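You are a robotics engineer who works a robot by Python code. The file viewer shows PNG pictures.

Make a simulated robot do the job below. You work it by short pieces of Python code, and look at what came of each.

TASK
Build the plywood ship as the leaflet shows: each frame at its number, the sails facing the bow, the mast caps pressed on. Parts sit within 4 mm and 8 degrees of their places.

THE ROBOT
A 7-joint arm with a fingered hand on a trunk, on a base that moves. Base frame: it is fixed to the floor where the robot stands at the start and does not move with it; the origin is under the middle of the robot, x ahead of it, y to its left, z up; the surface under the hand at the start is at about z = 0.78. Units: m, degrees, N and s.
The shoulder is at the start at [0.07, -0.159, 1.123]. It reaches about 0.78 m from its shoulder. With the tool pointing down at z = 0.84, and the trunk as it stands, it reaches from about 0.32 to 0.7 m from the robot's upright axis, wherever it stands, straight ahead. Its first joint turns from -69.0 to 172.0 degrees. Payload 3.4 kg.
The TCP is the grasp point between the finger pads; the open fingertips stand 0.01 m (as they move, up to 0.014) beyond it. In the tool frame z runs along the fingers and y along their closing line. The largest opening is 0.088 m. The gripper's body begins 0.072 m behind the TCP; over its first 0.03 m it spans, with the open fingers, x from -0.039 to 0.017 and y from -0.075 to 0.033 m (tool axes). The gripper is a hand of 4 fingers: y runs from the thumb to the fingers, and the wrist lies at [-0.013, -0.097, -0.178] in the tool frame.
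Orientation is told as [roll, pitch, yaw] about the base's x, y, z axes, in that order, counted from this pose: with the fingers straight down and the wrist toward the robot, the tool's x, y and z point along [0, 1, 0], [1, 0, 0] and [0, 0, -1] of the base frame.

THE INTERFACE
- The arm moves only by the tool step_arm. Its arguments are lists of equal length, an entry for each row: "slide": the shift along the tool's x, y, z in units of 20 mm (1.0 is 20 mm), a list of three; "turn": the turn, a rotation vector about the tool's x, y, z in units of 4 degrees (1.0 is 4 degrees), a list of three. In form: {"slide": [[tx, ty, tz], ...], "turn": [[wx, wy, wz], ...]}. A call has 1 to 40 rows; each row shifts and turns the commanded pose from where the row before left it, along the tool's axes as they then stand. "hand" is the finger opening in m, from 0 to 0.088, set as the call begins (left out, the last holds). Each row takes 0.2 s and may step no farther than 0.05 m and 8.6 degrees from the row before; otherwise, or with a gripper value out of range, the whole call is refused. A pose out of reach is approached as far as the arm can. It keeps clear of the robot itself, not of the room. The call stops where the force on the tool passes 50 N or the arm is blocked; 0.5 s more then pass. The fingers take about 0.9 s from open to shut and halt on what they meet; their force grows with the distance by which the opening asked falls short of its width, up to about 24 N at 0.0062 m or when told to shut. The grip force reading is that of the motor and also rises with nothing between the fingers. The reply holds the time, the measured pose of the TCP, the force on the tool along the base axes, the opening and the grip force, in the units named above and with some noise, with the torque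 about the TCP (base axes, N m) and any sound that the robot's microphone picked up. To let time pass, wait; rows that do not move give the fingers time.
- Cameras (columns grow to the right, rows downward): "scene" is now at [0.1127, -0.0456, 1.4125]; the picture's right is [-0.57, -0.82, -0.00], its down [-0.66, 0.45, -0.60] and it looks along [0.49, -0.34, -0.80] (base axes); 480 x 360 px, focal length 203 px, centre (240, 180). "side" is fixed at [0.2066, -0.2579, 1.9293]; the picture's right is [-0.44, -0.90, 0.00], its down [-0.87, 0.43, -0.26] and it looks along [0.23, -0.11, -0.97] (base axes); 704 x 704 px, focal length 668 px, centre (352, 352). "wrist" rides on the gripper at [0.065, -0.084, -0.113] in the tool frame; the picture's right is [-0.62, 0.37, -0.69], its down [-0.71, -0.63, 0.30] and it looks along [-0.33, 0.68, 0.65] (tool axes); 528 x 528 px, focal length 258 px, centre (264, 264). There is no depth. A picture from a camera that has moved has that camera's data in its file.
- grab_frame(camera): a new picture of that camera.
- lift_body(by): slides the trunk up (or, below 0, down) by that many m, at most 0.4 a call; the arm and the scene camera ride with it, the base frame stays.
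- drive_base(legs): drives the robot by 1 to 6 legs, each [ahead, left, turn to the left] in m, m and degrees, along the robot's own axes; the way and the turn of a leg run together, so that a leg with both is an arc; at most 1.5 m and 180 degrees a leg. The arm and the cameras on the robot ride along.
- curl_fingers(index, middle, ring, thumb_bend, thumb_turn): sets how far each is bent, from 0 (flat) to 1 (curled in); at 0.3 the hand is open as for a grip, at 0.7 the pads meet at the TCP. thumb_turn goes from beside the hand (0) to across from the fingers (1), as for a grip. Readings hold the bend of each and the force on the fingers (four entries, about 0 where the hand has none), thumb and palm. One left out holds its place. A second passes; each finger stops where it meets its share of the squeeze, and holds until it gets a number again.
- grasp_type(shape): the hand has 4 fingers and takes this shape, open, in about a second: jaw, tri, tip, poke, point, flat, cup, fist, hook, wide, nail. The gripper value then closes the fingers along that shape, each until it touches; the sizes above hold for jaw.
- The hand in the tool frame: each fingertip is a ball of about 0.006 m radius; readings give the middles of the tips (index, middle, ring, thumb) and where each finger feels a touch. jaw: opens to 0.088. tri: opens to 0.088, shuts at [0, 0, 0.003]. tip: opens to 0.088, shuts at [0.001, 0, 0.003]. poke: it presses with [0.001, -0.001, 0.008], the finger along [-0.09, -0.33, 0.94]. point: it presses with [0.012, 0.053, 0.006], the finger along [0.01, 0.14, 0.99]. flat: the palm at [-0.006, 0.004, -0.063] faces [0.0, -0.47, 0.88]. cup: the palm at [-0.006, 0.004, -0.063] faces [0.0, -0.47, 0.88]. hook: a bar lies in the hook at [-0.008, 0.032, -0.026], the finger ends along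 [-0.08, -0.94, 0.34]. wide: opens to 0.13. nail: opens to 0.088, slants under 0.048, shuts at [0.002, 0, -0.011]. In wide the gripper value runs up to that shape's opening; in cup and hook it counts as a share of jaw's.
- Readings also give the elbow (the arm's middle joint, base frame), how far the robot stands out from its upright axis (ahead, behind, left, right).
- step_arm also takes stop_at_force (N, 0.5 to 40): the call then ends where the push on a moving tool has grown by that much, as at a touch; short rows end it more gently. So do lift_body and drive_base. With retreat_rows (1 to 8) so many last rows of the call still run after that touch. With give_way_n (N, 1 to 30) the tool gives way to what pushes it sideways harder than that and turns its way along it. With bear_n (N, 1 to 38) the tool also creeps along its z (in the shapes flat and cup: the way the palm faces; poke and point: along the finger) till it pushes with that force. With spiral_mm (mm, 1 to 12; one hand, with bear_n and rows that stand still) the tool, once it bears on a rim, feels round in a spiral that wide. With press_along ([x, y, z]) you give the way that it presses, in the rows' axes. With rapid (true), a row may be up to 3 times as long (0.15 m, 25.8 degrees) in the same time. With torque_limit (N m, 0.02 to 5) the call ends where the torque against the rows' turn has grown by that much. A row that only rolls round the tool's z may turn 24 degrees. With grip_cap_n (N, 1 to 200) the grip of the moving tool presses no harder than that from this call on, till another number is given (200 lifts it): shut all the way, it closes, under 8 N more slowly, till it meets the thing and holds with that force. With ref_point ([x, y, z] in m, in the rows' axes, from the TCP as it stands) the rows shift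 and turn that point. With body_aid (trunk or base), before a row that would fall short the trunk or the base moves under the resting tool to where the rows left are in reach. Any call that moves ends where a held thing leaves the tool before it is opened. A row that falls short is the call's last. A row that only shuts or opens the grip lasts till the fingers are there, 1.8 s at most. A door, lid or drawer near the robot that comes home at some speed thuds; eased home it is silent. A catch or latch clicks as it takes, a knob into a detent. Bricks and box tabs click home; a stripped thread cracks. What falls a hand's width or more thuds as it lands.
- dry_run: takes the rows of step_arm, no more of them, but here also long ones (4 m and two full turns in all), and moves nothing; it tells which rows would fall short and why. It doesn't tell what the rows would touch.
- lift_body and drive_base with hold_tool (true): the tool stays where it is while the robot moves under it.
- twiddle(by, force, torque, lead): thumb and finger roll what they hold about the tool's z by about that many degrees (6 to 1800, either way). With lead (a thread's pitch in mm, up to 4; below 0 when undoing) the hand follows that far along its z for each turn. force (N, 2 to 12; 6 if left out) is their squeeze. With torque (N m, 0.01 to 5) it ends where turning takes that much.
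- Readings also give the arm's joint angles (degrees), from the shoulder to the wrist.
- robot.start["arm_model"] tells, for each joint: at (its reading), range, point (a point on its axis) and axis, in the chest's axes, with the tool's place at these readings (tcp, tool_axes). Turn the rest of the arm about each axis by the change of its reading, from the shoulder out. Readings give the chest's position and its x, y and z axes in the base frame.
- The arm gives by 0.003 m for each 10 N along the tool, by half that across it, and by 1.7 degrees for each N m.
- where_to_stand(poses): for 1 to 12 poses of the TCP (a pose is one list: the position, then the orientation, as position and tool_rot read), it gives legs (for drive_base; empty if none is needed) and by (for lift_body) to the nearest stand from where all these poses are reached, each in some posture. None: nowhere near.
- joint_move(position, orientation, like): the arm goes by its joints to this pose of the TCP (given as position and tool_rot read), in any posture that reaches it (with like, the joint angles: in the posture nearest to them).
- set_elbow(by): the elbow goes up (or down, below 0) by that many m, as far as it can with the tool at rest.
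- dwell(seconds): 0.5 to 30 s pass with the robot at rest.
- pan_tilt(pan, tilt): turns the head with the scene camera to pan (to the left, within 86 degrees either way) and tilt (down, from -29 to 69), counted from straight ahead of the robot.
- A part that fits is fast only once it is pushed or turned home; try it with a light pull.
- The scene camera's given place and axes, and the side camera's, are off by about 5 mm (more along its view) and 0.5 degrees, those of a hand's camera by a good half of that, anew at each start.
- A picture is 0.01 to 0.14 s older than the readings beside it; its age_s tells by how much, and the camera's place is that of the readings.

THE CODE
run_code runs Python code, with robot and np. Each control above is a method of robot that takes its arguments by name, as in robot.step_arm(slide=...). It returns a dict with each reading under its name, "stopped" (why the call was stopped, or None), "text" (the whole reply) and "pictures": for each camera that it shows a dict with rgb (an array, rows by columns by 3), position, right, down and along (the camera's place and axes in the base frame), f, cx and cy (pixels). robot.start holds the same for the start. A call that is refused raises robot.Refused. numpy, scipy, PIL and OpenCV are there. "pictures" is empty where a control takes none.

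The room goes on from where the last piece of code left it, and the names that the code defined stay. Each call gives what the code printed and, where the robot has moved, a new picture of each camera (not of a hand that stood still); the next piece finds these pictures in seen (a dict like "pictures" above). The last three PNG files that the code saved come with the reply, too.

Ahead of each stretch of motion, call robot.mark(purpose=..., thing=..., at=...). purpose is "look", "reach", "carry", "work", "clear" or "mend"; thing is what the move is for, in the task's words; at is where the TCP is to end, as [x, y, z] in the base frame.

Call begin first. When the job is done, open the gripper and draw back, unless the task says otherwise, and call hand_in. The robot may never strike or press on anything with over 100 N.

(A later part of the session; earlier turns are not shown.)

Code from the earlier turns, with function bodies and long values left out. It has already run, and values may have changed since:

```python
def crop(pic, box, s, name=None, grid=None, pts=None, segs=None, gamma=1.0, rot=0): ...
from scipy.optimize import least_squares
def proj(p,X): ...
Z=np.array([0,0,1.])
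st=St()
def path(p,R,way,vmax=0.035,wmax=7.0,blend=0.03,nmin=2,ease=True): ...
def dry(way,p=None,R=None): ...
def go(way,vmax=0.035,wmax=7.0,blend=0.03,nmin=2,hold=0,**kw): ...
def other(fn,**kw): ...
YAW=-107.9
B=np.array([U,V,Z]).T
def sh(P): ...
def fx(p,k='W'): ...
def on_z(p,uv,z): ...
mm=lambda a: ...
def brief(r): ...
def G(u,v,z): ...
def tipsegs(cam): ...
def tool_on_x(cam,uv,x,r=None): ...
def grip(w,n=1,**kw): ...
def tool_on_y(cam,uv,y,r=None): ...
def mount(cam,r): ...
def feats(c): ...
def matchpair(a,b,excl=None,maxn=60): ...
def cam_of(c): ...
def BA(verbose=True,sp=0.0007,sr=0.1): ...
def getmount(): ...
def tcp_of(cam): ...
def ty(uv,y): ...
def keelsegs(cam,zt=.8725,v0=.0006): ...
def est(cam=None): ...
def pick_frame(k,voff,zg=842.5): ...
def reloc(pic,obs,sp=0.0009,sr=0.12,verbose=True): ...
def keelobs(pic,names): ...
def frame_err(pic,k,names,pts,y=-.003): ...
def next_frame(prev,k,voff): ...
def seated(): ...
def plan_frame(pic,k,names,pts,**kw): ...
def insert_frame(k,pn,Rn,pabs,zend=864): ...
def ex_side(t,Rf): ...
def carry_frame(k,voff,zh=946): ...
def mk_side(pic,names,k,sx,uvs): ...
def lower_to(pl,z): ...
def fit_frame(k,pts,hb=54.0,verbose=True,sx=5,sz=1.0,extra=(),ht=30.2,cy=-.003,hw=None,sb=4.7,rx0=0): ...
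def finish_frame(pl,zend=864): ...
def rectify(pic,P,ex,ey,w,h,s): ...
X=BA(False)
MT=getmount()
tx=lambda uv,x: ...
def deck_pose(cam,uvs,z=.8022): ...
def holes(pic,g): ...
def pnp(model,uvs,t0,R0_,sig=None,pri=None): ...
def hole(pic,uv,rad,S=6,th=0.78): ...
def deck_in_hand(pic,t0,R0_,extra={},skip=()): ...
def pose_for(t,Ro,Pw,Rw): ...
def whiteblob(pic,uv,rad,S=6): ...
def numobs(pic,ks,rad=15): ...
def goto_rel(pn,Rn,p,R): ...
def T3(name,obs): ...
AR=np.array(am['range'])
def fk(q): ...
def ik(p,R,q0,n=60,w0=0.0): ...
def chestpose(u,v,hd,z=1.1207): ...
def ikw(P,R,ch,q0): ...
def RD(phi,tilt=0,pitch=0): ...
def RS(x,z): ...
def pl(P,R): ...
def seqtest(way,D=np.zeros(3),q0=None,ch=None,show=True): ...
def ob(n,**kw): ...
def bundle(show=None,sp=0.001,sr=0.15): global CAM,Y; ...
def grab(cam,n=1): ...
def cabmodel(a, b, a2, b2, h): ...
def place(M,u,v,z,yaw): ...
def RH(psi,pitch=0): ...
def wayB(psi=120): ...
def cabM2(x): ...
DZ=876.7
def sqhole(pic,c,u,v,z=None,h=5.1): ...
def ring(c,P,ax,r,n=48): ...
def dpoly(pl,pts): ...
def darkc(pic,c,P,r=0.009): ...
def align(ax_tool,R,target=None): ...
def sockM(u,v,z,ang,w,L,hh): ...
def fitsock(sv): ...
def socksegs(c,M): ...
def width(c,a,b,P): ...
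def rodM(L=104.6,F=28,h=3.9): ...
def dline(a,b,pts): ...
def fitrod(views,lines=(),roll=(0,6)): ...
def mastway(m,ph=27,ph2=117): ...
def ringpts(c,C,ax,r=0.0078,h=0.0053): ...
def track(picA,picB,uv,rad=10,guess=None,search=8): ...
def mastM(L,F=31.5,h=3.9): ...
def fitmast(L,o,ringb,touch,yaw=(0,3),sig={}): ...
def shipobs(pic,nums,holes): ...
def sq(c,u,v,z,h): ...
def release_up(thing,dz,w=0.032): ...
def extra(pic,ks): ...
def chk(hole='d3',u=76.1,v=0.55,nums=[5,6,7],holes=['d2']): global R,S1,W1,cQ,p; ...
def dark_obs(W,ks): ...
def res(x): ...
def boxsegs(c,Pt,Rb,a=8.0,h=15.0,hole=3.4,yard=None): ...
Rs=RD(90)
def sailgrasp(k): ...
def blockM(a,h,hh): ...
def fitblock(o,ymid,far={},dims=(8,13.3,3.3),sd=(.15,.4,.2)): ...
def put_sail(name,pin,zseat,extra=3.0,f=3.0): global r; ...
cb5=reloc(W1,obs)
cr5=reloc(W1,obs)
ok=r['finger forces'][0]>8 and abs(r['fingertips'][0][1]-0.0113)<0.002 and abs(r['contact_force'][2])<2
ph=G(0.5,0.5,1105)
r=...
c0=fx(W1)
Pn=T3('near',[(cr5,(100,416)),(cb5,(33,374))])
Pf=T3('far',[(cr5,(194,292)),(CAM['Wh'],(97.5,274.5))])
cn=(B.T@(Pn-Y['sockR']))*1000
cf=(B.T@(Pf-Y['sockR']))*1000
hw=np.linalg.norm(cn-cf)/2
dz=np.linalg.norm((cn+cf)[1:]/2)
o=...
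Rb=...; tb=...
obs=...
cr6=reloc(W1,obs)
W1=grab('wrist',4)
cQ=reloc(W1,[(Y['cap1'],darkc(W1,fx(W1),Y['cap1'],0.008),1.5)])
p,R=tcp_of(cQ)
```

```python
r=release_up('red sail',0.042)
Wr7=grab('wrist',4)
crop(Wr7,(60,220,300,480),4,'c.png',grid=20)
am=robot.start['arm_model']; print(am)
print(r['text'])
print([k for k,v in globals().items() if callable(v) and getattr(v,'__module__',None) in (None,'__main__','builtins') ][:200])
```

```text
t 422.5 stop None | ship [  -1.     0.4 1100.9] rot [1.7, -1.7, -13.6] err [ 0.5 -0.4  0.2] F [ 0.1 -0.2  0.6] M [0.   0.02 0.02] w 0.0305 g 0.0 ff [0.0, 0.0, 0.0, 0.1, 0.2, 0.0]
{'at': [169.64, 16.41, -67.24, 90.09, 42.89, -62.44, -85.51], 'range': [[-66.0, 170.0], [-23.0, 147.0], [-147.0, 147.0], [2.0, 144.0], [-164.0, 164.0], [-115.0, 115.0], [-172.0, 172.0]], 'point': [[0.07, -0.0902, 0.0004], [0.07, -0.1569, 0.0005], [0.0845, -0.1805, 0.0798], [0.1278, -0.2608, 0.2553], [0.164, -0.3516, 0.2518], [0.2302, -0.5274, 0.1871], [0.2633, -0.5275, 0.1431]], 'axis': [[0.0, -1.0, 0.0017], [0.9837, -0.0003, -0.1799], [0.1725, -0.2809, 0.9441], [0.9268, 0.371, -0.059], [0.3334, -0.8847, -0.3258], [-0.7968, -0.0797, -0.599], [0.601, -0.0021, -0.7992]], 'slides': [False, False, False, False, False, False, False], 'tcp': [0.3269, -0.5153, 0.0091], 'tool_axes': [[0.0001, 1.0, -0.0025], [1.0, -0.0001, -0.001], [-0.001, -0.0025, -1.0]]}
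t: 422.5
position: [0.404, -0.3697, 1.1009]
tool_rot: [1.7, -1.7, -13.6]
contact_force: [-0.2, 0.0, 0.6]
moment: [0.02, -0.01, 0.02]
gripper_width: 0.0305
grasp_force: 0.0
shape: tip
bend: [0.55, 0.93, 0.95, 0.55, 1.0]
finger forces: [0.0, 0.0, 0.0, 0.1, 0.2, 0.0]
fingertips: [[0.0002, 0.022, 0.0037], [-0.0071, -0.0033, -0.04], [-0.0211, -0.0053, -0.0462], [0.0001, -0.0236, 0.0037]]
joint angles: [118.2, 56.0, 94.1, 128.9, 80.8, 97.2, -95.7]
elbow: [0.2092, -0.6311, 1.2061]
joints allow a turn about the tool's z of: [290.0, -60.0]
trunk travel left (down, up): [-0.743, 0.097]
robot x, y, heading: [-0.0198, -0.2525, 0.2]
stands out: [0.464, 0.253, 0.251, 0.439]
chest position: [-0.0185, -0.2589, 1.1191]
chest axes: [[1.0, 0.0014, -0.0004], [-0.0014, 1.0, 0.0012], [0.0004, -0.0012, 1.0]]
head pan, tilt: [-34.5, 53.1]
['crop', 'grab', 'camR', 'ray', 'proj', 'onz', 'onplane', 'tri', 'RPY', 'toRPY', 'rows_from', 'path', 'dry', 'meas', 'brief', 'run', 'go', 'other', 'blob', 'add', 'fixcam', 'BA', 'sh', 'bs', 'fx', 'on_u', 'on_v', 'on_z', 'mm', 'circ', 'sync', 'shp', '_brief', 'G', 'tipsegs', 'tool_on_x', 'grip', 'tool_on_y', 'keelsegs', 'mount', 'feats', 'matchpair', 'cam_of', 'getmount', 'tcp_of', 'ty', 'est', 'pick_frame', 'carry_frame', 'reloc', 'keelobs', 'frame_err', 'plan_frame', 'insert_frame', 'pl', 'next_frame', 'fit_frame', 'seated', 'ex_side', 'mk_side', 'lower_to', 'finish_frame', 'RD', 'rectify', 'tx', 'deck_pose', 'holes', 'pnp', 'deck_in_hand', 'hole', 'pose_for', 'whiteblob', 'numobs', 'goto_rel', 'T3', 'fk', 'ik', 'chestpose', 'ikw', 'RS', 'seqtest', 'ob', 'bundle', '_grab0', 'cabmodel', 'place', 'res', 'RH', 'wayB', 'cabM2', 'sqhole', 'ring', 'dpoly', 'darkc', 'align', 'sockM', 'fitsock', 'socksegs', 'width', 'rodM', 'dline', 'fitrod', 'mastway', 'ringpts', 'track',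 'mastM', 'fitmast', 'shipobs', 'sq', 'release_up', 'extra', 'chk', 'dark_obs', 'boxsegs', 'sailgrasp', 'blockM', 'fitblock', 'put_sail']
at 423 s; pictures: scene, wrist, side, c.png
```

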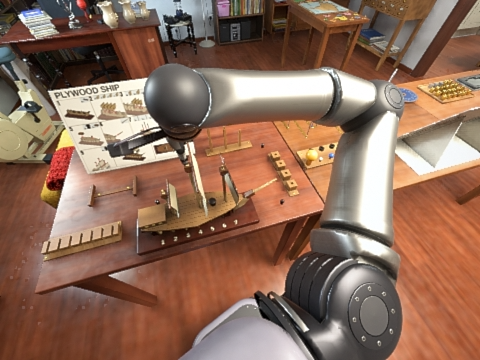

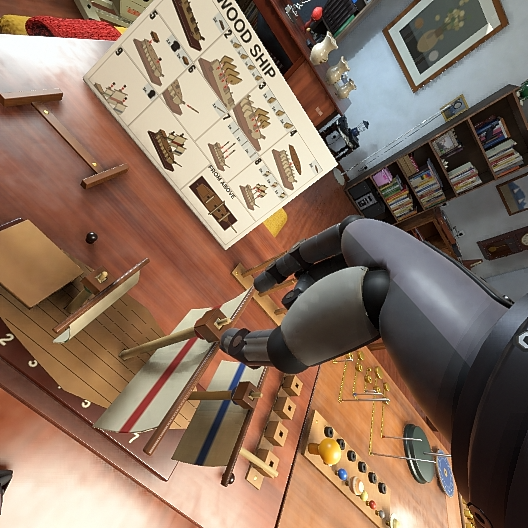

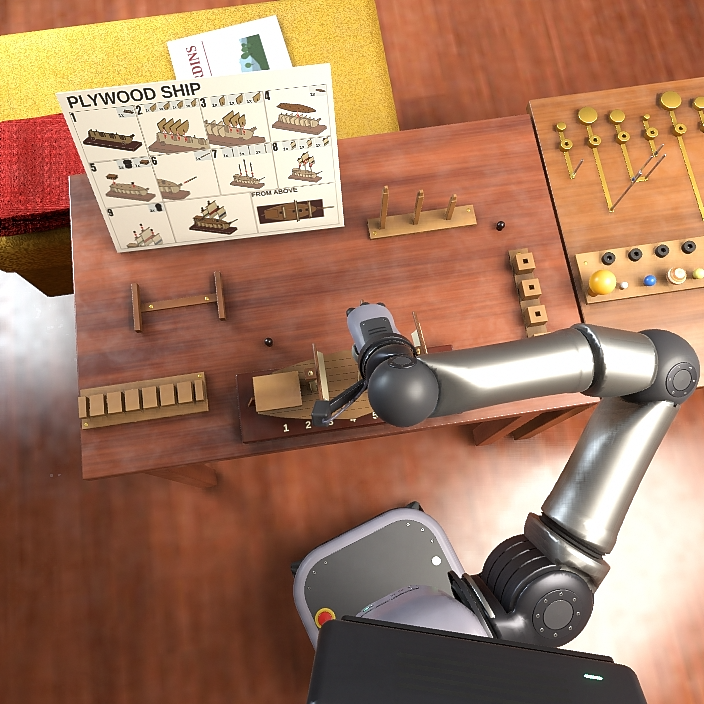

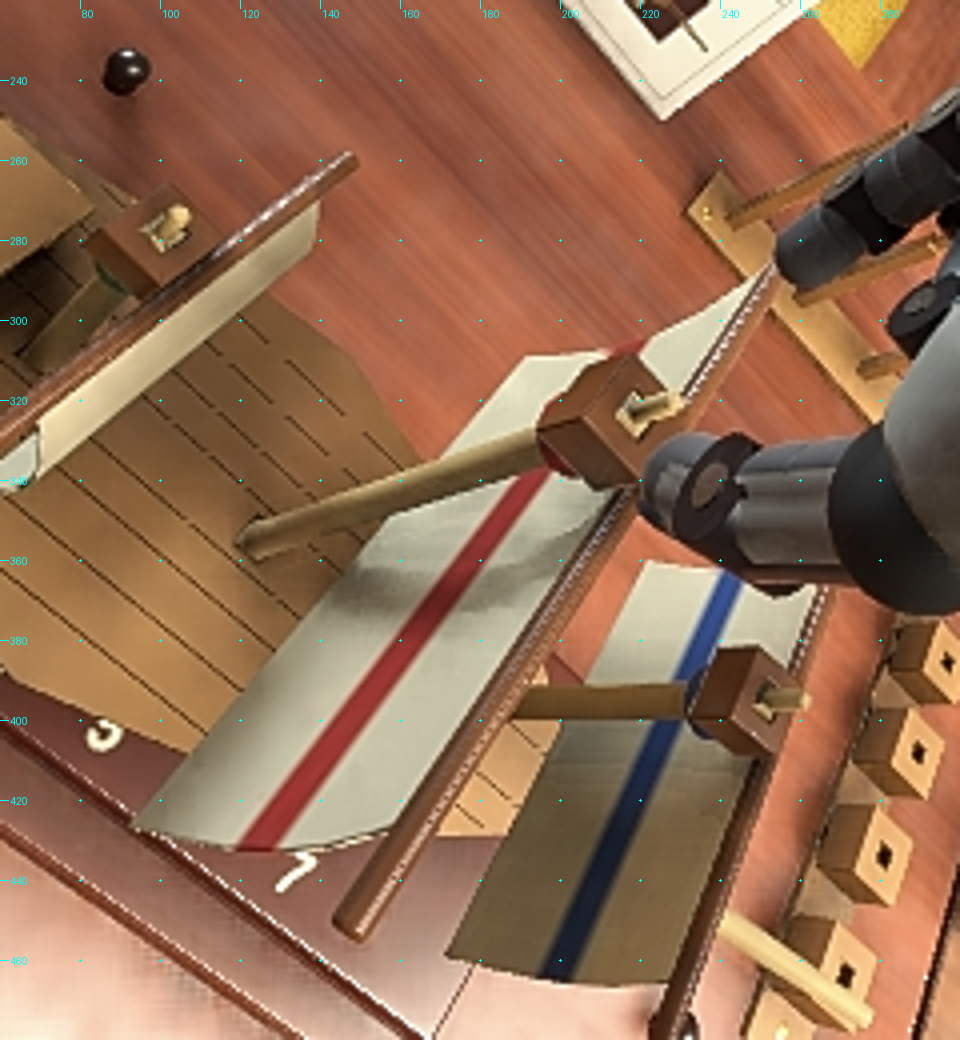

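```python
for r_,p_,R_ in st.log[-40::3]:
    print(r_['t'],mm(sh(p_)),r_['tool_rot'],r_['joint angles'],mm(sh(np.array(r_['elbow']))))
```

```text
325.6 [328.5 190.3 999.8] [0.3, -0.1, -80.3] [87.9, 71.6, 103.9, 82.8, 50.0, 99.9, -95.9] [ 362.2 -131.1 1119.1]
329.2 [ 326.1  188.5 1003.2] [0.4, -0.2, -80.3] [88.1, 71.6, 103.8, 83.1, 50.0, 100.1, -95.7] [ 362.2 -131.1 1119.1]
333.9 [327.8 183.9 999.4] [-0.4, 0.1, -80.7] [87.8, 72.4, 103.3, 84.1, 50.4, 100.4, -95.1] [ 362.7 -136.4 1120.7]
338.4 [ 326.   188.1 1040.2] [-0.2, 0.0, -80.6] [93.4, 69.6, 103.9, 80.5, 49.8, 104.6, -99.5] [ 353.8 -127.  1132.3]
351.8 [   0.3   -2.7 1089.8] [1.2, -0.5, 8.7] [95.8, 61.4, 116.0, 129.8, 80.2, 92.1, -121.8] [ 325.  -102.  1148.6]
358.5 [  -0.1    1.4 1052.3] [1.2, -0.5, 8.7] [92.3, 64.1, 112.3, 133.3, 75.4, 87.4, -120.4] [ 336.4 -108.2 1137.2]
367.0 [210.  305.6 895.4] [0.1, 0.1, -17.5] [78.5, 52.9, 101.6, 54.4, 69.2, 53.2, -156.6] [ 291.7  -78.1 1085. ]
372.2 [211.8 305.6 907.2] [0.3, 0.1, -18.0] [77.3, 52.9, 106.2, 54.6, 66.9, 55.7, -157.2] [ 289.5  -77.3 1088.7]
383.4 [ -75.3    0.1 1023.2] [-0.1, -1.0, -18.9] [107.9, 38.4, 88.2, 124.3, 69.7, 98.9, -78.5] [ 225.6  -57.8 1191.7]
390.3 [146.9 304.7 905.3] [0.1, 0.3, -17.9] [89.4, 48.4, 83.9, 57.9, 72.8, 52.4, -144.8] [ 267.4  -65.4 1115.4]
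397.7 [  76.2    0.3 1066. ] [-0.2, -0.2, -18.0] [114.0, 72.5, 94.4, 137.0, 77.8, 97.9, -101.4] [ 365.  -146.2 1171.2]
407.5 [ 86.6 304.5 959.1] [-0.2, 0.0, -18.1] [94.1, 41.6, 85.1, 57.5, 70.8, 60.0, -139.9] [ 236.7  -53.8 1133.6]
412.3 [ 85.3 305.1 966.2] [0.3, 0.0, -17.9] [95.0, 41.5, 84.8, 57.3, 71.7, 60.2, -140.2] [ 236.4  -49.9 1139.3]
422.5 [  -1.5    0.8 1100.7] [1.7, -1.7, -13.6] [118.2, 56.0, 94.1, 128.9, 80.8, 97.2, -95.7] [ 307.7 -104.6 1206.1]
at 423 s; pictures: none, as the robot has not moved
```

```python
def boxpts(u0,u1,v0,v1,z0,z1,s=10):
    g=lambda a,b:np.linspace(a,b,max(1,int(abs(b-a)/s)+1) if a==b else max(2,int(abs(b-a)/s)+1))
    return np.array([(a,b,c) for a in g(u0,u1) for b in g(v0,v1) for c in g(z0,z1)])
OBS={}
for nm,u,top,L,D in(('g',-75.5,986,46,69),('r',2,1065.5,78,138),('b',78,1026,62,107)):
    OBS['sail'+nm]=np.vstack([boxpts(u+8,u+13,-L,L,top-9,top-4),boxpts(u+12,u+22,-L+6,L-6,top-D,top-15),boxpts(u-8,u+8,-8,8,top-19,top),boxpts(u-5,u+5,-5,5,877,top),boxpts(u-7,u+7,-7,7,top,top+22)])
OBS['cabin']=boxpts(-170,-92,-30,30,877,916)
OBS['hull']=np.vstack([boxpts(-170,130,-50,50,800,877,20),boxpts(-195,165,-58,58,782,800,20)])
OBS['sprit']=np.array([(125+106*t,0,890+45*t) for t in np.linspace(0,1,12)])
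OBS['holder']=boxpts(311,343,5,225,782,814)
OBS['rack']=np.vstack([boxpts(u-4,u+4,301,309,790,z) for u,z in((86,940),(148,910),(211,877))])
OBS['deckrack']=boxpts(-370,-200,160,260,782,810,20)
OBS['leaf']=np.array([(u,320+0.33*(z-782),z) for u in np.arange(-400,20,20) for z in np.arange(782,1080,20)])
OW={k:np.array([G(*q) for q in v]) for k,v in OBS.items()}
def segd(P,a,b):
    d=b-a; t=np.clip((P-a)@d/(d@d+1e-12),0,1); return np.linalg.norm(P-a-t[:,None]*d,axis=1).min()
def clear(P,R,pts,skip=()):
    T=lambda *x:P+R@np.array(x)/1000
    caps={'upper':(pts[1],pts[3],.047),'fore':(pts[3],pts[5],.037),'wrist':(pts[5],T(-13,-60,-125),.04),'palm':(T(-10,-45,-100),T(-10,5,-85),.031),'cam':(T(65,-84,-113),T(10,-90,-150),.017),'fing':(T(-9,15,-70),T(-9,22,-35),.028),'thumb':(T(0,-35,-65),T(0,-28,-25),.016)}
    best=(9,'','')
    for n,(a,b,r_) in caps.items():
        for k,O in OW.items():
            if k in skip: continue
            d=segd(O,a,b)-r_
            if d<best[0]: best=(d,n,k)
    return round(best[0]*1000),best[1],best[2]
def family(P,R,ch,q0):
    "self-motion of the arm through a pose"
    c,Rc=ch; pp,RR=Rc.T@(P-c),Rc.T@R
    q,e=ik(pp,RR,q0,n=150)
    if e>1e-3: return []
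    out=[q]
    for sg in(1,-1):
        qq=q.copy(); prev=None; L=[]
        for k in range(40):
            a,A,pts,axs=fk(qq); J=np.vstack([np.cross(axs,a-pts).T,0.2*axs.T]); n=np.linalg.svd(J)[2][-1]
            if prev is None: n=n*sg*np.sign(np.cross(axs[:3],pts[3]-pts[:3])[:,2]@n[:3])
            elif n@prev<0: n=-n
            prev=n; q2,e=ik(pp,RR,np.clip(qq+8*n,AR[:,0],AR[:,1]))
            if e>5e-4 or np.abs(q2-qq).max()<1: break
            qq=q2; L.append(qq)
        out=out+L if sg==1 else L[::-1]+out
    return [(q,fk(q)[2]@Rc.T+c) for q in out]
ch0=(np.array(st.last['chest position']),np.array(st.last['chest axes']).T); qn=np.array(st.last['joint angles'])
P1=Y['cap1'].copy(); P1[2]=0.792
for dzc in(0,0.09):
  ch=(ch0[0]+[0,0,dzc],ch0[1])
  for phi in(90,60,30,0,-30):
    F=family(P1,RD(phi),ch,[100,35,85,90,70,60,-90+ (90-phi)])
    print(dzc,phi,[(int(sh(pts[3])[2]*1000),clear(P1,RD(phi),pts)) for q,pts in F[::max(1,len(F)//5)]+F[-1:]])
```

```text
0 90 [(896, (-34, 'fore', 'sailg')), (941, (-36, 'fore', 'sailg')), (1018, (-37, 'fore', 'sailb')), (1105, (-35, 'fore', 'sailg')), (1179, (-23, 'fore', 'sailg')), (1205, (-19, 'wrist', 'cabin')), (1205, (-19, 'wrist', 'cabin'))]
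0 60 [(919, (-17, 'wrist', 'cabin')), (953, (-35, 'fore', 'sailg')), (1016, (-43, 'upper', 'sailb')), (1091, (-34, 'fore', 'sailr')), (1153, (-17, 'wrist', 'cabin')), (1178, (-17, 'wrist', 'cabin')), (1178, (-17, 'wrist', 'cabin'))]
0 30 [(972, (-12, 'fore', 'sailg')), (991, (-33, 'fore', 'sailg')), (1022, (-31, 'upper', 'sailr')), (1059, (-40, 'upper', 'sailr')), (1095, (-12, 'upper', 'sailr')), (1118, (7, 'palm', 'hull')), (1123, (7, 'palm', 'hull'))]
0 0 []
0 -30 []
0.09 90 [(975, (-32, 'fore', 'sailg')), (1014, (-34, 'fore', 'sailg')), (1079, (-36, 'fore', 'sailg')), (1150, (-31, 'fore', 'sailg')), (1203, (-19, 'wrist', 'cabin')), (1215, (-19, 'wrist', 'cabin'))]
0.09 60 [(1003, (-17, 'wrist', 'cabin')), (1022, (-24, 'fore', 'sailg')), (1059, (-37, 'fore', 'sailr')), (1104, (-22, 'fore', 'sailr')), (1147, (-17, 'wrist', 'cabin')), (1175, (-17, 'wrist', 'cabin')), (1183, (-17, 'wrist', 'cabin'))]
0.09 30 []
0.09 0 []
0.09 -30 []
at 423 s; pictures: none, as the robot has not moved
```

```python
print('base',mm(sh(np.array([-0.0198,-0.2525,0]))),'YAW',YAW)
for dy in(0.0,0.1,0.2,0.3):
  for dx in(0.0,0.06):
    for dzc in(0.0,0.06):
      ch=(ch0[0]+[dx,dy,dzc],ch0[1]); row=[]
      for phi in(45,30,15,0):
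        F=family(P1,RD(phi),ch,[100,35,85,90,70,60,-90+(90-phi)])
        if not F: row.append((phi,None)); continue
        zs=np.array([sh(pts[3])[2]*1000 for q,pts in F]); cl=np.array([clear(P1,RD(phi),pts,skip=('hull',))[0] for q,pts in F])
        g=zs[cl>=15]
        row.append((phi,int(zs.min()),int(zs.max()),'ok',(int(g[g>1050].min()) if (g>1050).any() else None),int(cl[-1])))
      print(dx,dy,dzc,row)
```

```text
base [  17.8 -438.9    0. ] YAW -107.9
0.0 0.0 0.0 [(45, 940, 1155, 'ok', None, -7), (30, 972, 1123, 'ok', None, 8), (15, 1046, 1046, 'ok', None, 15), (0, None)]
0.0 0.0 0.06 [(45, 998, 1157, 'ok', None, -7), (30, 1046, 1106, 'ok', None, 8), (15, None), (0, None)]
0.06 0.0 0.0 [(45, 956, 1197, 'ok', None, -7), (30, 996, 1179, 'ok', None, 8), (15, 1015, 1157, 'ok', 1144, 24), (0, 1026, 1132, 'ok', 1126, 29)]
0.06 0.0 0.06 [(45, 949, 1204, 'ok', None, -7), (30, 968, 1184, 'ok', None, 8), (15, 994, 1159, 'ok', 1140, 24), (0, 1028, 1124, 'ok', 1117, 32)]
0.0 0.1 0.0 [(45, 918, 1188, 'ok', None, -7), (30, 935, 1168, 'ok', None, 8), (15, 960, 1141, 'ok', 1107, 24), (0, 996, 1101, 'ok', 1077, 37)]
0.0 0.1 0.06 [(45, 968, 1195, 'ok', None, -7), (30, 989, 1172, 'ok', None, 8), (15, 1021, 1137, 'ok', 1095, 24), (0, None)]
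0.06 0.1 0.0 [(45, 886, 1222, 'ok', None, -7), (30, 987, 1209, 'ok', None, 8), (15, 1010, 1193, 'ok', 1146, 24), (0, 1025, 1175, 'ok', 1143, 37)]
0.06 0.1 0.06 [(45, 935, 1230, 'ok', None, -7), (30, 947, 1217, 'ok', None, 8), (15, 992, 1200, 'ok', 1154, 24), (0, 1025, 1180, 'ok', 1141, 37)]
0.0 0.2 0.0 [(45, 925, 1200, 'ok', None, -7), (30, 933, 1183, 'ok', None, 8), (15, 949, 1162, 'ok', 1094, 24), (0, 974, 1132, 'ok', 1052, 37)]
0.0 0.2 0.06 [(45, 971, 1208, 'ok', None, -7), (30, 982, 1190, 'ok', None, 8), (15, 1002, 1165, 'ok', 1053, 24), (0, 1035, 1125, 'ok', 1050, 37)]
0.06 0.2 0.0 [(45, 907, 1231, 'ok', None, -7), (30, 909, 1220, 'ok', None, 8), (15, 989, 1207, 'ok', 1132, 24), (0, 1013, 1190, 'ok', 1125, 37)]
0.06 0.2 0.06 [(45, 951, 1239, 'ok', None, -7), (30, 955, 1228, 'ok', None, 8), (15, 963, 1215, 'ok', 1134, 24), (0, 996, 1197, 'ok', 1118, 37)]
0.0 0.3 0.0 [(45, 947, 1197, 'ok', None, -7), (30, 950, 1182, 'ok', None, 8), (15, 960, 1161, 'ok', 1050, 24), (0, 980, 1131, 'ok', 1055, 37)]
0.0 0.3 0.06 [(45, 990, 1205, 'ok', None, -7), (30, 996, 1189, 'ok', None, 8), (15, 1010, 1164, 'ok', 1051, 24), (0, 1040, 1123, 'ok', 1053, 37)]
0.06 0.3 0.0 [(45, 947, 1229, 'ok', None, -7), (30, 941, 1219, 'ok', None, 8), (15, 941, 1206, 'ok', 1099, 24), (0, 983, 1190, 'ok', 1074, 37)]
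0.06 0.3 0.06 [(45, 986, 1237, 'ok', None, -7), (30, 981, 1228, 'ok', None, 8), (15, 984, 1214, 'ok', 1050, 24), (0, 991, 1197, 'ok', 1059, 37)]
at 423 s; pictures: none, as the robot has not moved
```

```python
def simclear(way,q0=None,ch=None,p=None,R=None,skip=(),**kw):
    r=st.last; q=np.array(q0 if q0 is not None else r['joint angles']); ch=ch or (np.array(r['chest position']),np.array(r['chest axes']).T)
    p=st.p if p is None else p; R=st.R if R is None else R
    worst=(999,)
    for a,A in path(p,R,way,**kw):
        q,e,pts=ikw(a,A,ch,q); c=clear(a,A,pts,skip)
        if c[0]<worst[0]: worst=c+(mm(sh(a)).round(0).tolist(),)
    print('worst',worst,'end q',q.round(0),round(e*1000,1),'elbow',mm(sh(pts[3])).round(0)); return q
P3=Y['cap3'].copy(); P3[2]=0.792; P2=Y['cap2'].copy(); P2[2]=0.792
for phi in(90,70):
    Rk=RD(phi)
    way=[(G(150,-5,1098),RD((phi+94)/2)),(G(276,-12,990),Rk),(P3+[0,0,0.035],Rk)]
    q=simclear(way+[(P3,Rk)]); d=dry(way+[(P3,Rk)])
    q=simclear([(G(276,-12,990),Rk),(G(170,-5,1085),Rs),(G(78,0,1075),Rs),(G(78,0,1036),Rs)],q0=q,p=P3,R=Rk,skip=('sailb',))
    q=simclear([(G(78,0,1085),Rs),(G(290,260,950),Rk),(P2,Rk)],q0=q,p=G(78,0,1070),R=Rs)
    q=simclear([(G(295,255,980),Rk),(G(60,60,1125),Rs),(G(2,0,1115),Rs),(G(2,0,1076),Rs)],q0=q,p=P2,R=Rk,skip=('sailr',))
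```

```text
worst (6, 'fing', 'holder', [271.0, -9.0, 792.0]) end q [ 109.  120.   44.  130.   34.   47. -130.] 0.2 elbow [ 425. -347. 1060.]
every row is in reach
fingertips at the last pose, as now bent (base frame): [[0.332, -0.633, 0.789], [0.306, -0.632, 0.833], [0.299, -0.644, 0.84], [0.289, -0.619, 0.789]]
worst (9, 'fing', 'holder', [271.0, -9.0, 799.0]) end q [ 110.   75.   92.  140.   73.   95. -100.] 0.1 elbow [ 373. -151. 1154.]
worst (7, 'thumb', 'holder', [302.0, 274.0, 792.0]) end q [  75.   59.   82.   49.   92.   32. -169.] 0.2 elbow [ 316.  -98. 1072.]
worst (8, 'thumb', 'holder', [302.0, 274.0, 799.0]) end q [116.  55.  92. 130.  79.  99. -91.] 0.1 elbow [ 303.  -98. 1200.]
worst (-1, 'fing', 'holder', [271.0, -9.0, 792.0]) end q [102. 110.  46. 133.  23.  60. -95.] 0.2 elbow [ 430. -306. 1084.]
every row is in reach
fingertips at the last pose, as now bent (base frame): [[0.328, -0.64, 0.789], [0.304, -0.63, 0.833], [0.293, -0.639, 0.84], [0.293, -0.612, 0.789]]
worst (3, 'fing', 'holder', [271.0, -9.0, 799.0]) end q [ 113.   75.   90.  140.   73.   94. -100.] 0.1 elbow [ 373. -153. 1157.]
worst (13, 'thumb', 'holder', [302.0, 274.0, 792.0]) end q [  79.   58.   75.   53.   69.   39. -129.] 0.1 elbow [ 310.  -92. 1079.]
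worst (15, 'thumb', 'holder', [302.0, 274.0, 799.0]) end q [117.  55.  91. 130.  79.  99. -91.] 0.1 elbow [ 304. -100. 1203.]
at 423 s; pictures: scene, wrist, side
```

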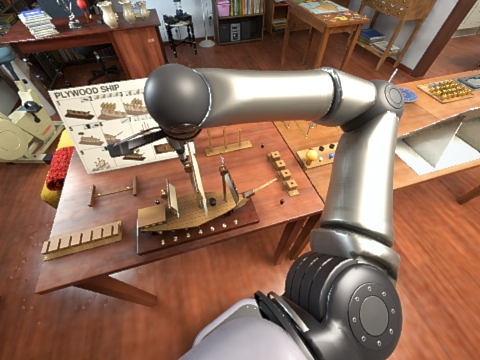

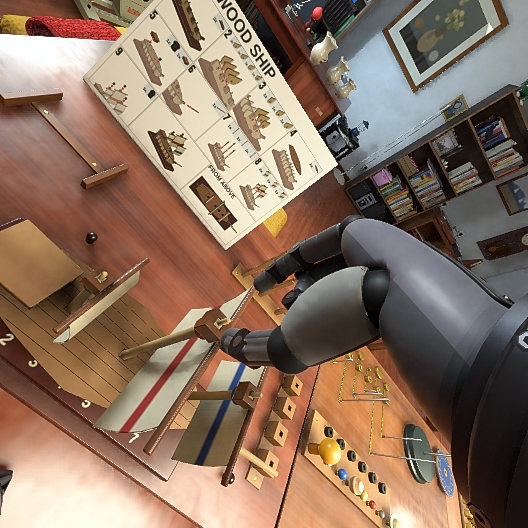

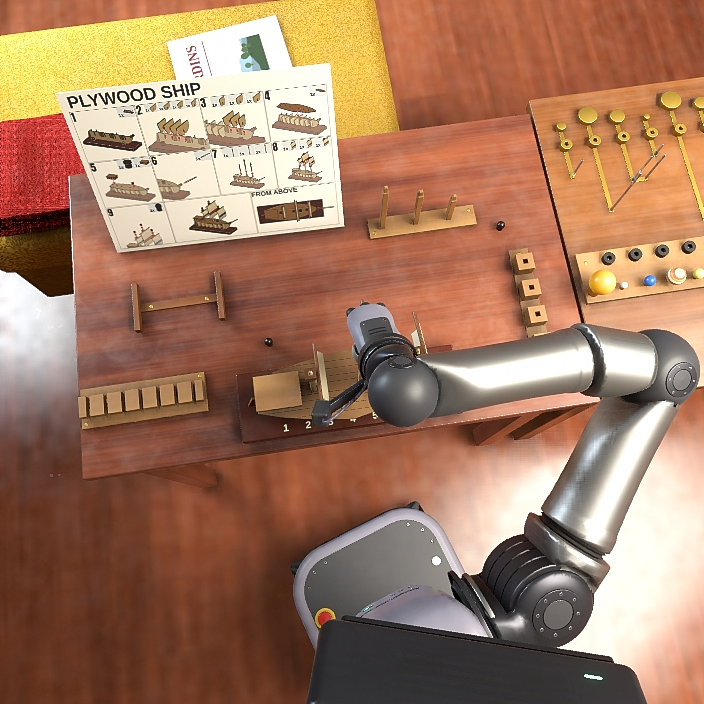

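```python
robot.mark(purpose='reach',thing='mast cap',at=P3.tolist())
r=other('grasp_type',shape='tri')
Rk=RD(90)
way=[(G(150,-5,1100),RD(92)),(G(277,-12,990),Rk),(P3+[0,0,0.033],Rk)]
r=go(way,blend=[0.05,0.05],hold=1,hand=0.026,grip_cap_n=9)
print(r['fingertips'])
W1=grab('wrist',5); c0=fx(W1)
crop(W1,(0,0,528,528),2,'a.png',grid=50,pts=[proj(c0,Y[k]) for k in('cap3','hole0','screwH2','k3','cap2')])
q=proj(c0,Y['cap3']).astype(int)
crop(W1,(q[0]-30,q[1]-22,q[0]+20,q[1]+22),20,'b.png',grid=5,pts=[proj(c0,Y['cap3'])],gamma=0.6)
```

```text
t 423.4 stop None | ship [  -1.1    0.4 1100.9] rot [1.7, -1.7, -13.6] err [ 0.4 -0.4  0.2] F [ 0.2 -0.2 -0.4] M [ 0.01  0.01 -0.01] w 0.0786 g 0.0 ff [0.1, 0.1, 0.0, 0.0, 0.1, 0.0]
t 428.5 stop None | ship [271.6  -8.8 825.5] rot [0.1, -0.1, -18.1] err [0.5 0.5 0.5] F [-0.4  0.2 -0.7] M [ 0.01 -0.01 -0.02] w 0.0246 g 0.0 ff [0.0, 0.0, 0.0, 0.0, 0.0, 0.0]
[[0.0068, 0.0191, 0.0043], [-0.0071, 0.0189, 0.0023], [-0.0207, -0.0063, -0.0464], [-0.0006, -0.0204, 0.0029]]
at 429 s; pictures: scene, wrist, side, a.png, b.png
```

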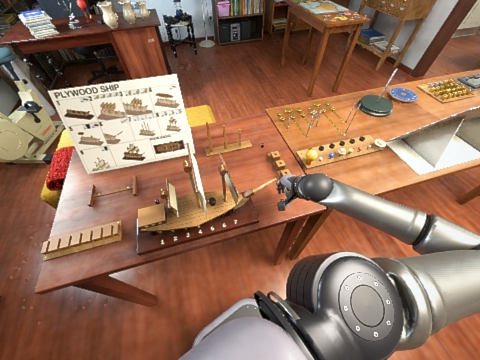

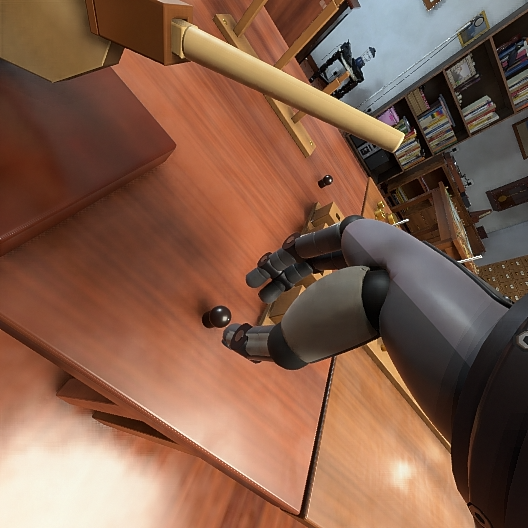

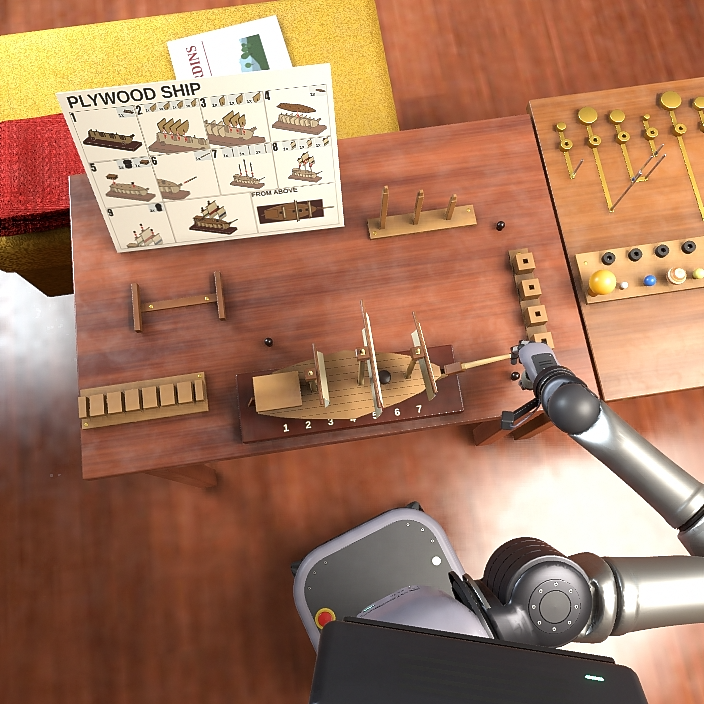

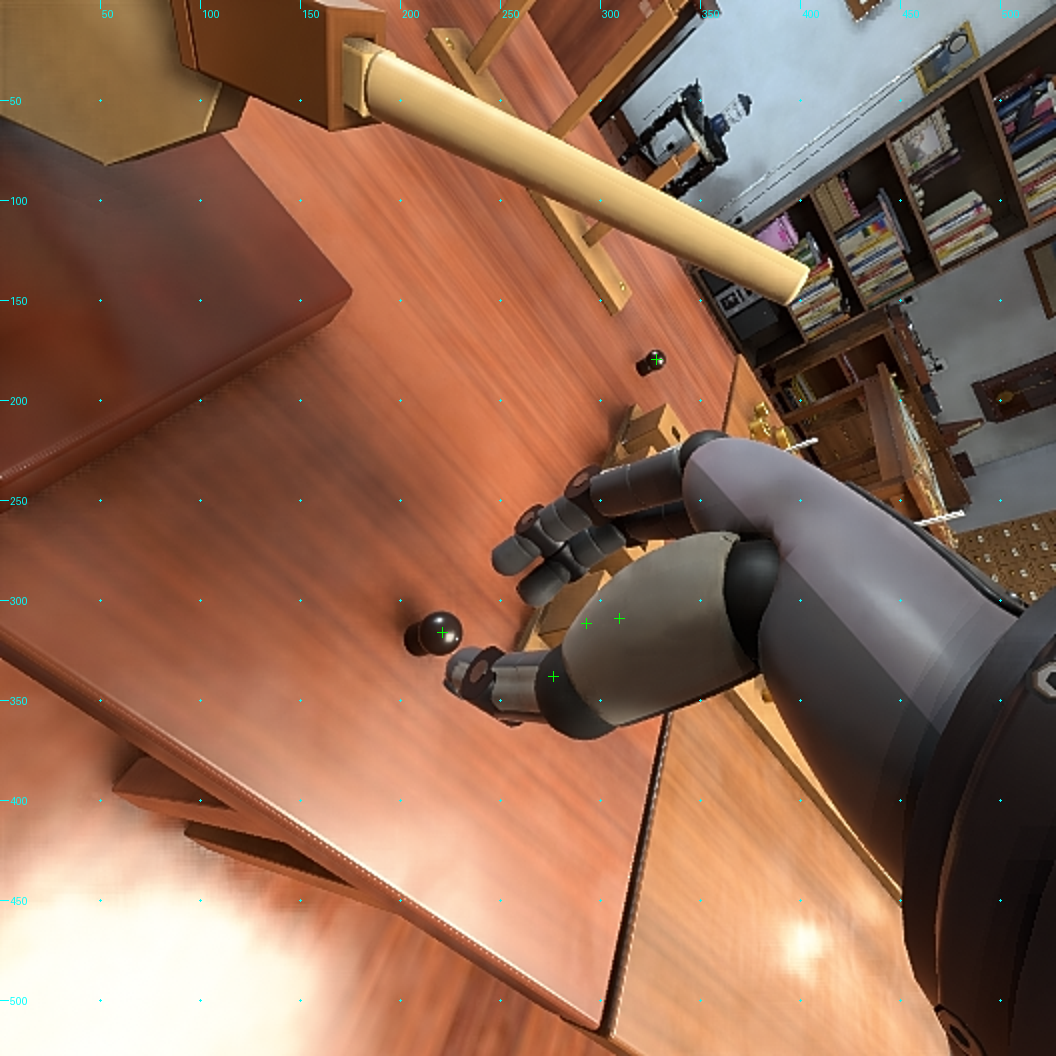

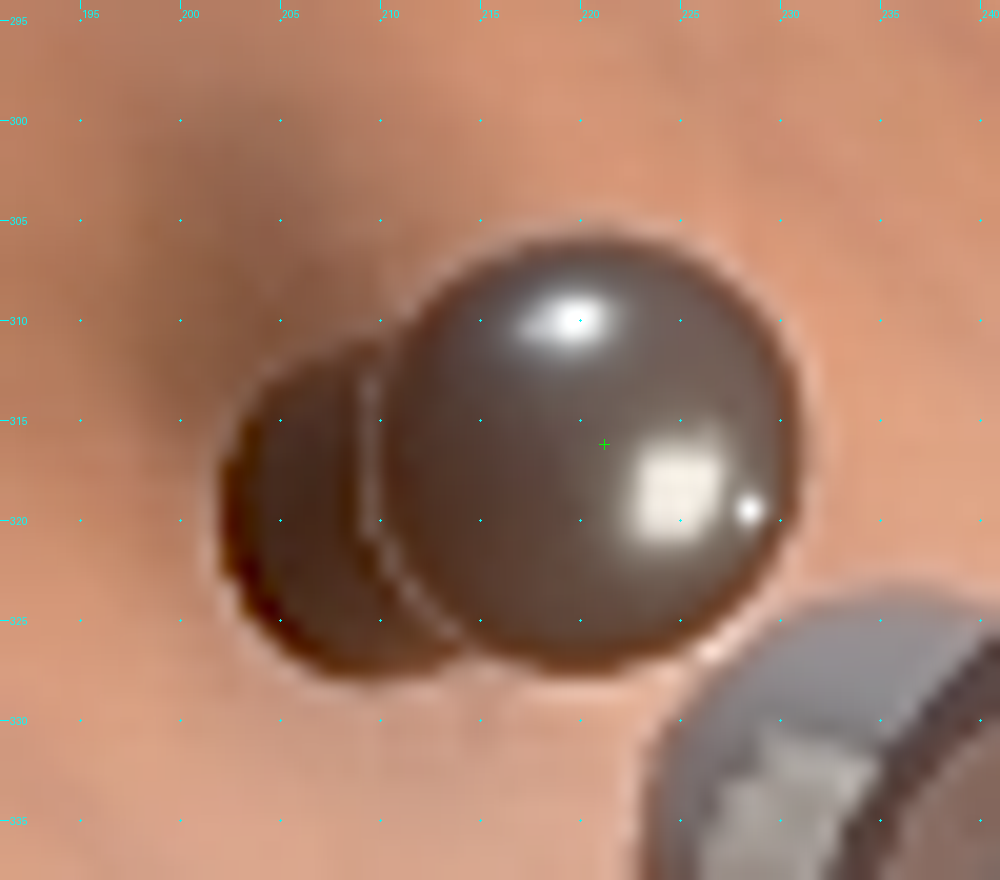

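```python
Wk1=W1
def ballring(c,P,r_,n=120):
    o_=np.array(c['position']); d=P-o_; D=np.linalg.norm(d); d/=D
    return ring(c,P-d*r_*r_/D,d,r_*np.sqrt(1-(r_/D)**2),n)
ballp=[(220.5,305.7),(225,306.7),(229,310.3),(231,316),(229.8,321.7),(226,326),(220,327.9),(215.5,326.7),(212,309.8),(215,307.2)]
botp=[(202,319),(203,314.8),(205.5,312.3),(202.8,323),(205.5,326.5),(209.5,328.1)]
topp=[(209.4,313),(209.3,319),(210.8,323),(213.7,325.7)]
ck1=reloc(W1,[(Y['cap2'],np.array([328,179.6]),1.0),(Y['cap3'],np.array([220.3,316.7]),1.0),(Y['screwR'],np.array([311.3,143.5]),1.0)])
def res(x):
    return np.r_[dpoly(ballring(ck1,G(x[0],x[1],781.7+x[2]),x[3]/1000),ballp),dpoly(ring(ck1,G(x[0],x[1],781.7),Z,x[4]/1000,120),botp),dpoly(ring(ck1,G(x[0],x[1],781.7+x[5]),Z,x[4]/1000,120),topp)]/.3
s=least_squares(res,[271,-9,13.5,7,5.5,9]); print(s.x.round(2),np.abs(s.fun).max().round(1),np.sqrt(np.diag(np.linalg.inv(s.jac.T@s.jac))).round(2))
x=s.x; p,R=tcp_of(ck1); print(mm(sh(p)))
crop(W1,(191,294,241,338),20,'b.png',grid=5,gamma=0.6,segs=[ballring(ck1,G(x[0],x[1],781.7+x[2]),x[3]/1000),ring(ck1,G(x[0],x[1],781.7),Z,x[4]/1000,60),ring(ck1,G(x[0],x[1],781.7+x[5]),Z,x[4]/1000,60)])
crop(W1,(312,167,342,195),25,'a.png',grid=5,gamma=0.6)
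```

```text
reloc shift [0.1 0.3 0.2] [ 0.01  0.01 -0.01] res [[-0.2, 0.1], [0.4, -0.1], [-0.1, -0.2]]
[270.98  -9.26  13.     7.26   5.94   8.53] 1.4 [0.19 0.24 0.45 0.07 0.21 0.28]
[270.8  -9.7 825.6]
at 429 s; pictures: b.png, a.png
```

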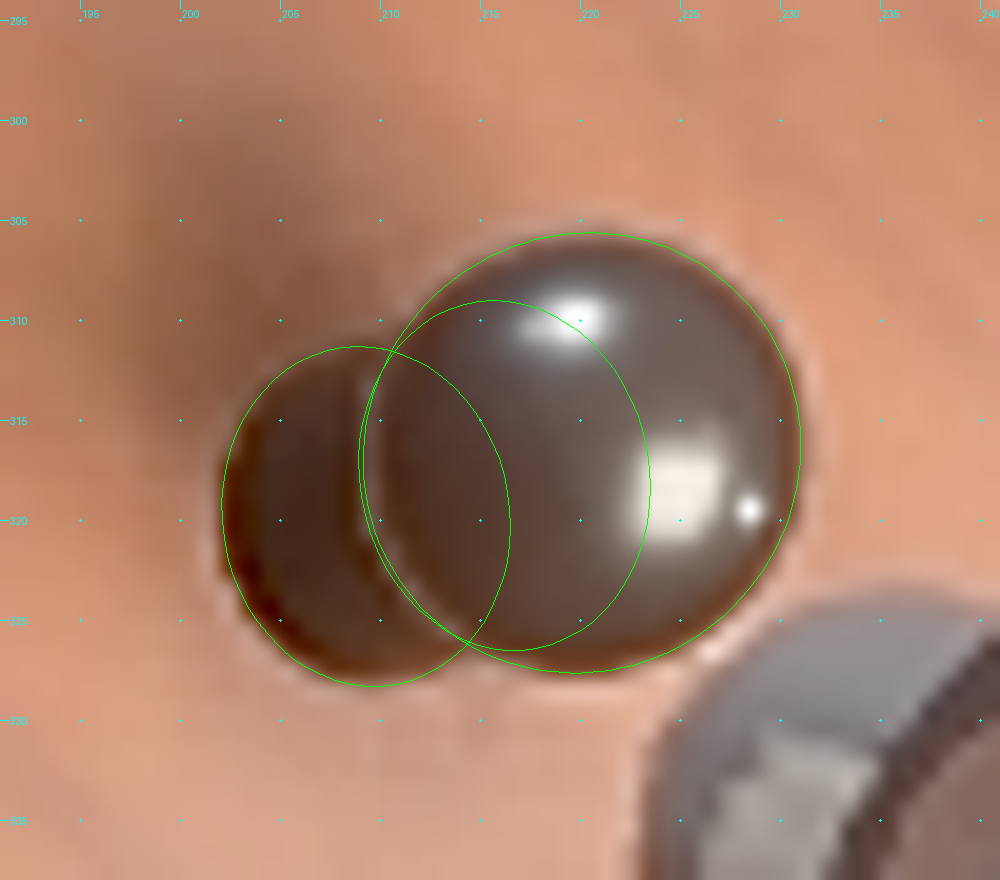

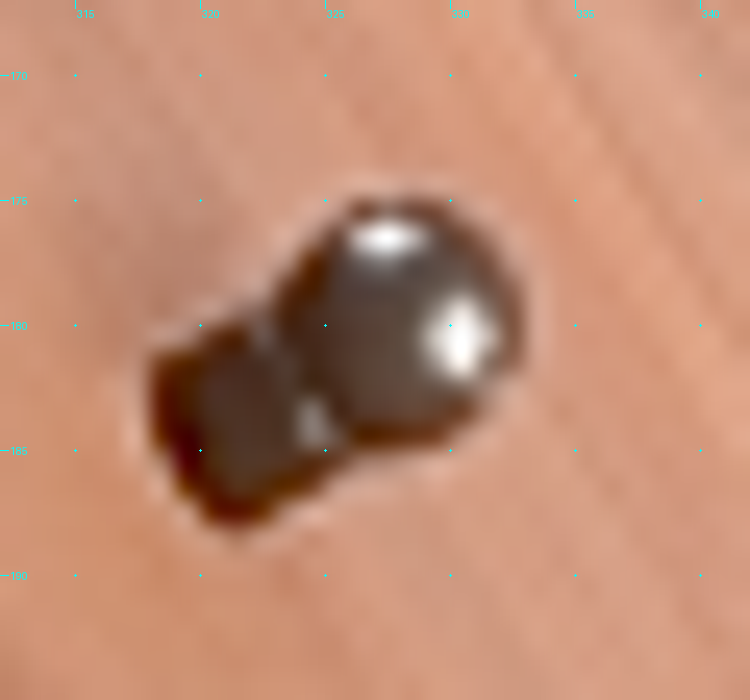

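```python
CAP=dict(hb=13.2,rb=7.26,rc=5.9,hc=8.5)
def capsegs(c,Pb,ax): return [ballring(c,Pb+ax*CAP['hb']/1000,CAP['rb']/1000,50),ring(c,Pb,ax,CAP['rc']/1000,40)]
GK=np.array([0.0002,0.0008,0.0108])   # middle of the cap's foot in the tool
Pb=G(x[0],x[1],781.7); pg=Pb-Rk@GK
pc,Rc=goto_rel(pg,Rk,p,R); print(mm(sh(pg)),mm(sh(pc)))
robot.mark(purpose='reach',thing='mast cap',at=pg.tolist())
r=go([(pc+[0,0,0.02],Rc),(pc,Rc)],blend=0.006,vmax=0.012,stop_at_force=1.8)
W1=grab('wrist',4)
crop(W1,(210,265,290,345),12,'b.png',grid=10,gamma=0.7,segs=capsegs(MT,GK,-Z))
```

```text
[271.2 -10.1 792.5] [271.4  -9.7 791.9]
t 430.5 stop None | ship [271.   -8.6 793.1] rot [0.1, -0.1, -17.8] err [-0.4  1.1  1.2] F [ 0.1 -0.6 -0.1] M [-0.02 -0.04 -0.04] w 0.0246 g 0.1 ff [0.0, 0.0, 0.1, 0.0, 0.0, 0.0]
at 431 s; pictures: scene, wrist, side, b.png
```

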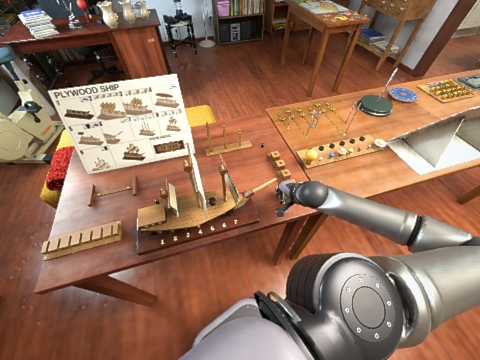

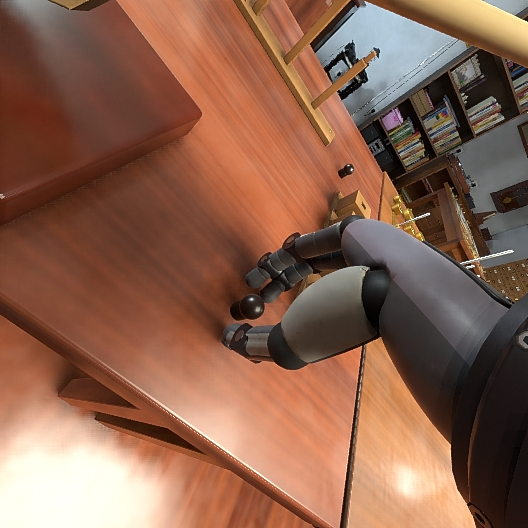

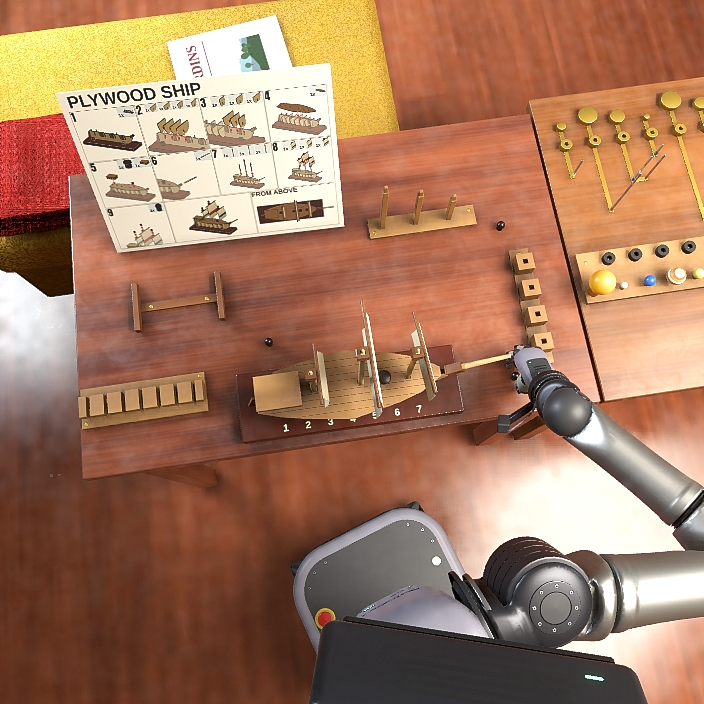

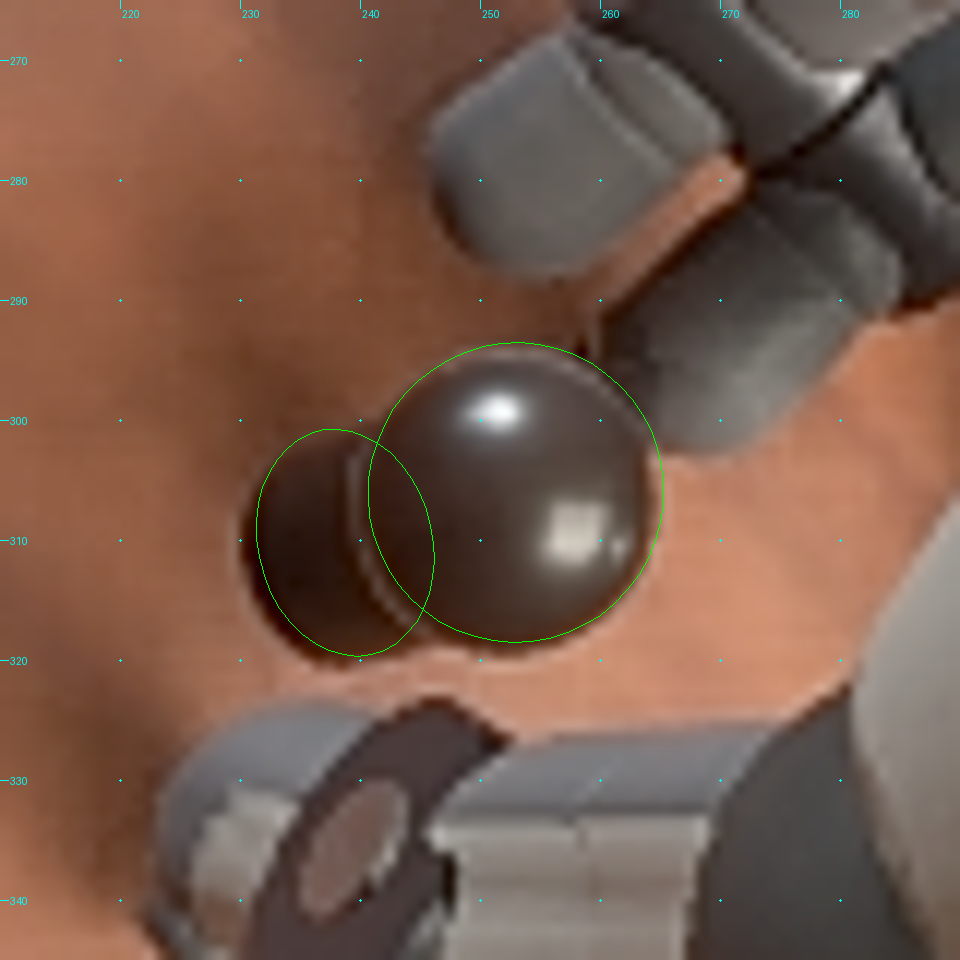

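```python
robot.mark(purpose='reach',thing='mast cap',at=st.p.tolist())
r=grip(0.0,1,grip_cap_n=9)
print(r['fingertips'])
W1=grab('wrist',4)
crop(W1,(210,265,290,345),12,'b.png',grid=10,gamma=0.7,segs=capsegs(MT,GK,-Z))
```

```text
t 432.4 stop None | ship [272.4  -8.3 792.6] rot [0.1, 0.0, -17.8] err [0.9 1.4 0.7] F [ 0.1  0.3 -1. ] M [-0.03 -0.02 -0.05] w 0.0027 g 9.2 ff [6.4, 4.0, 0.0, 0.0, 8.6, 0.0]
    {'mean force': [-0.09, 0.0, -0.15], 'touch': [[0.0059, 0.0061, 0.0023], [-0.0041, 0.004, 0.0021], None, [0.0002, -0.0037, 0.0014]]}
[[0.0071, 0.0081, 0.0037], [-0.008, 0.0057, 0.0029], [-0.0212, -0.0061, -0.0513], [0.0004, -0.0078, 0.0012]]
at 432 s; pictures: scene, wrist, side, b.png
```

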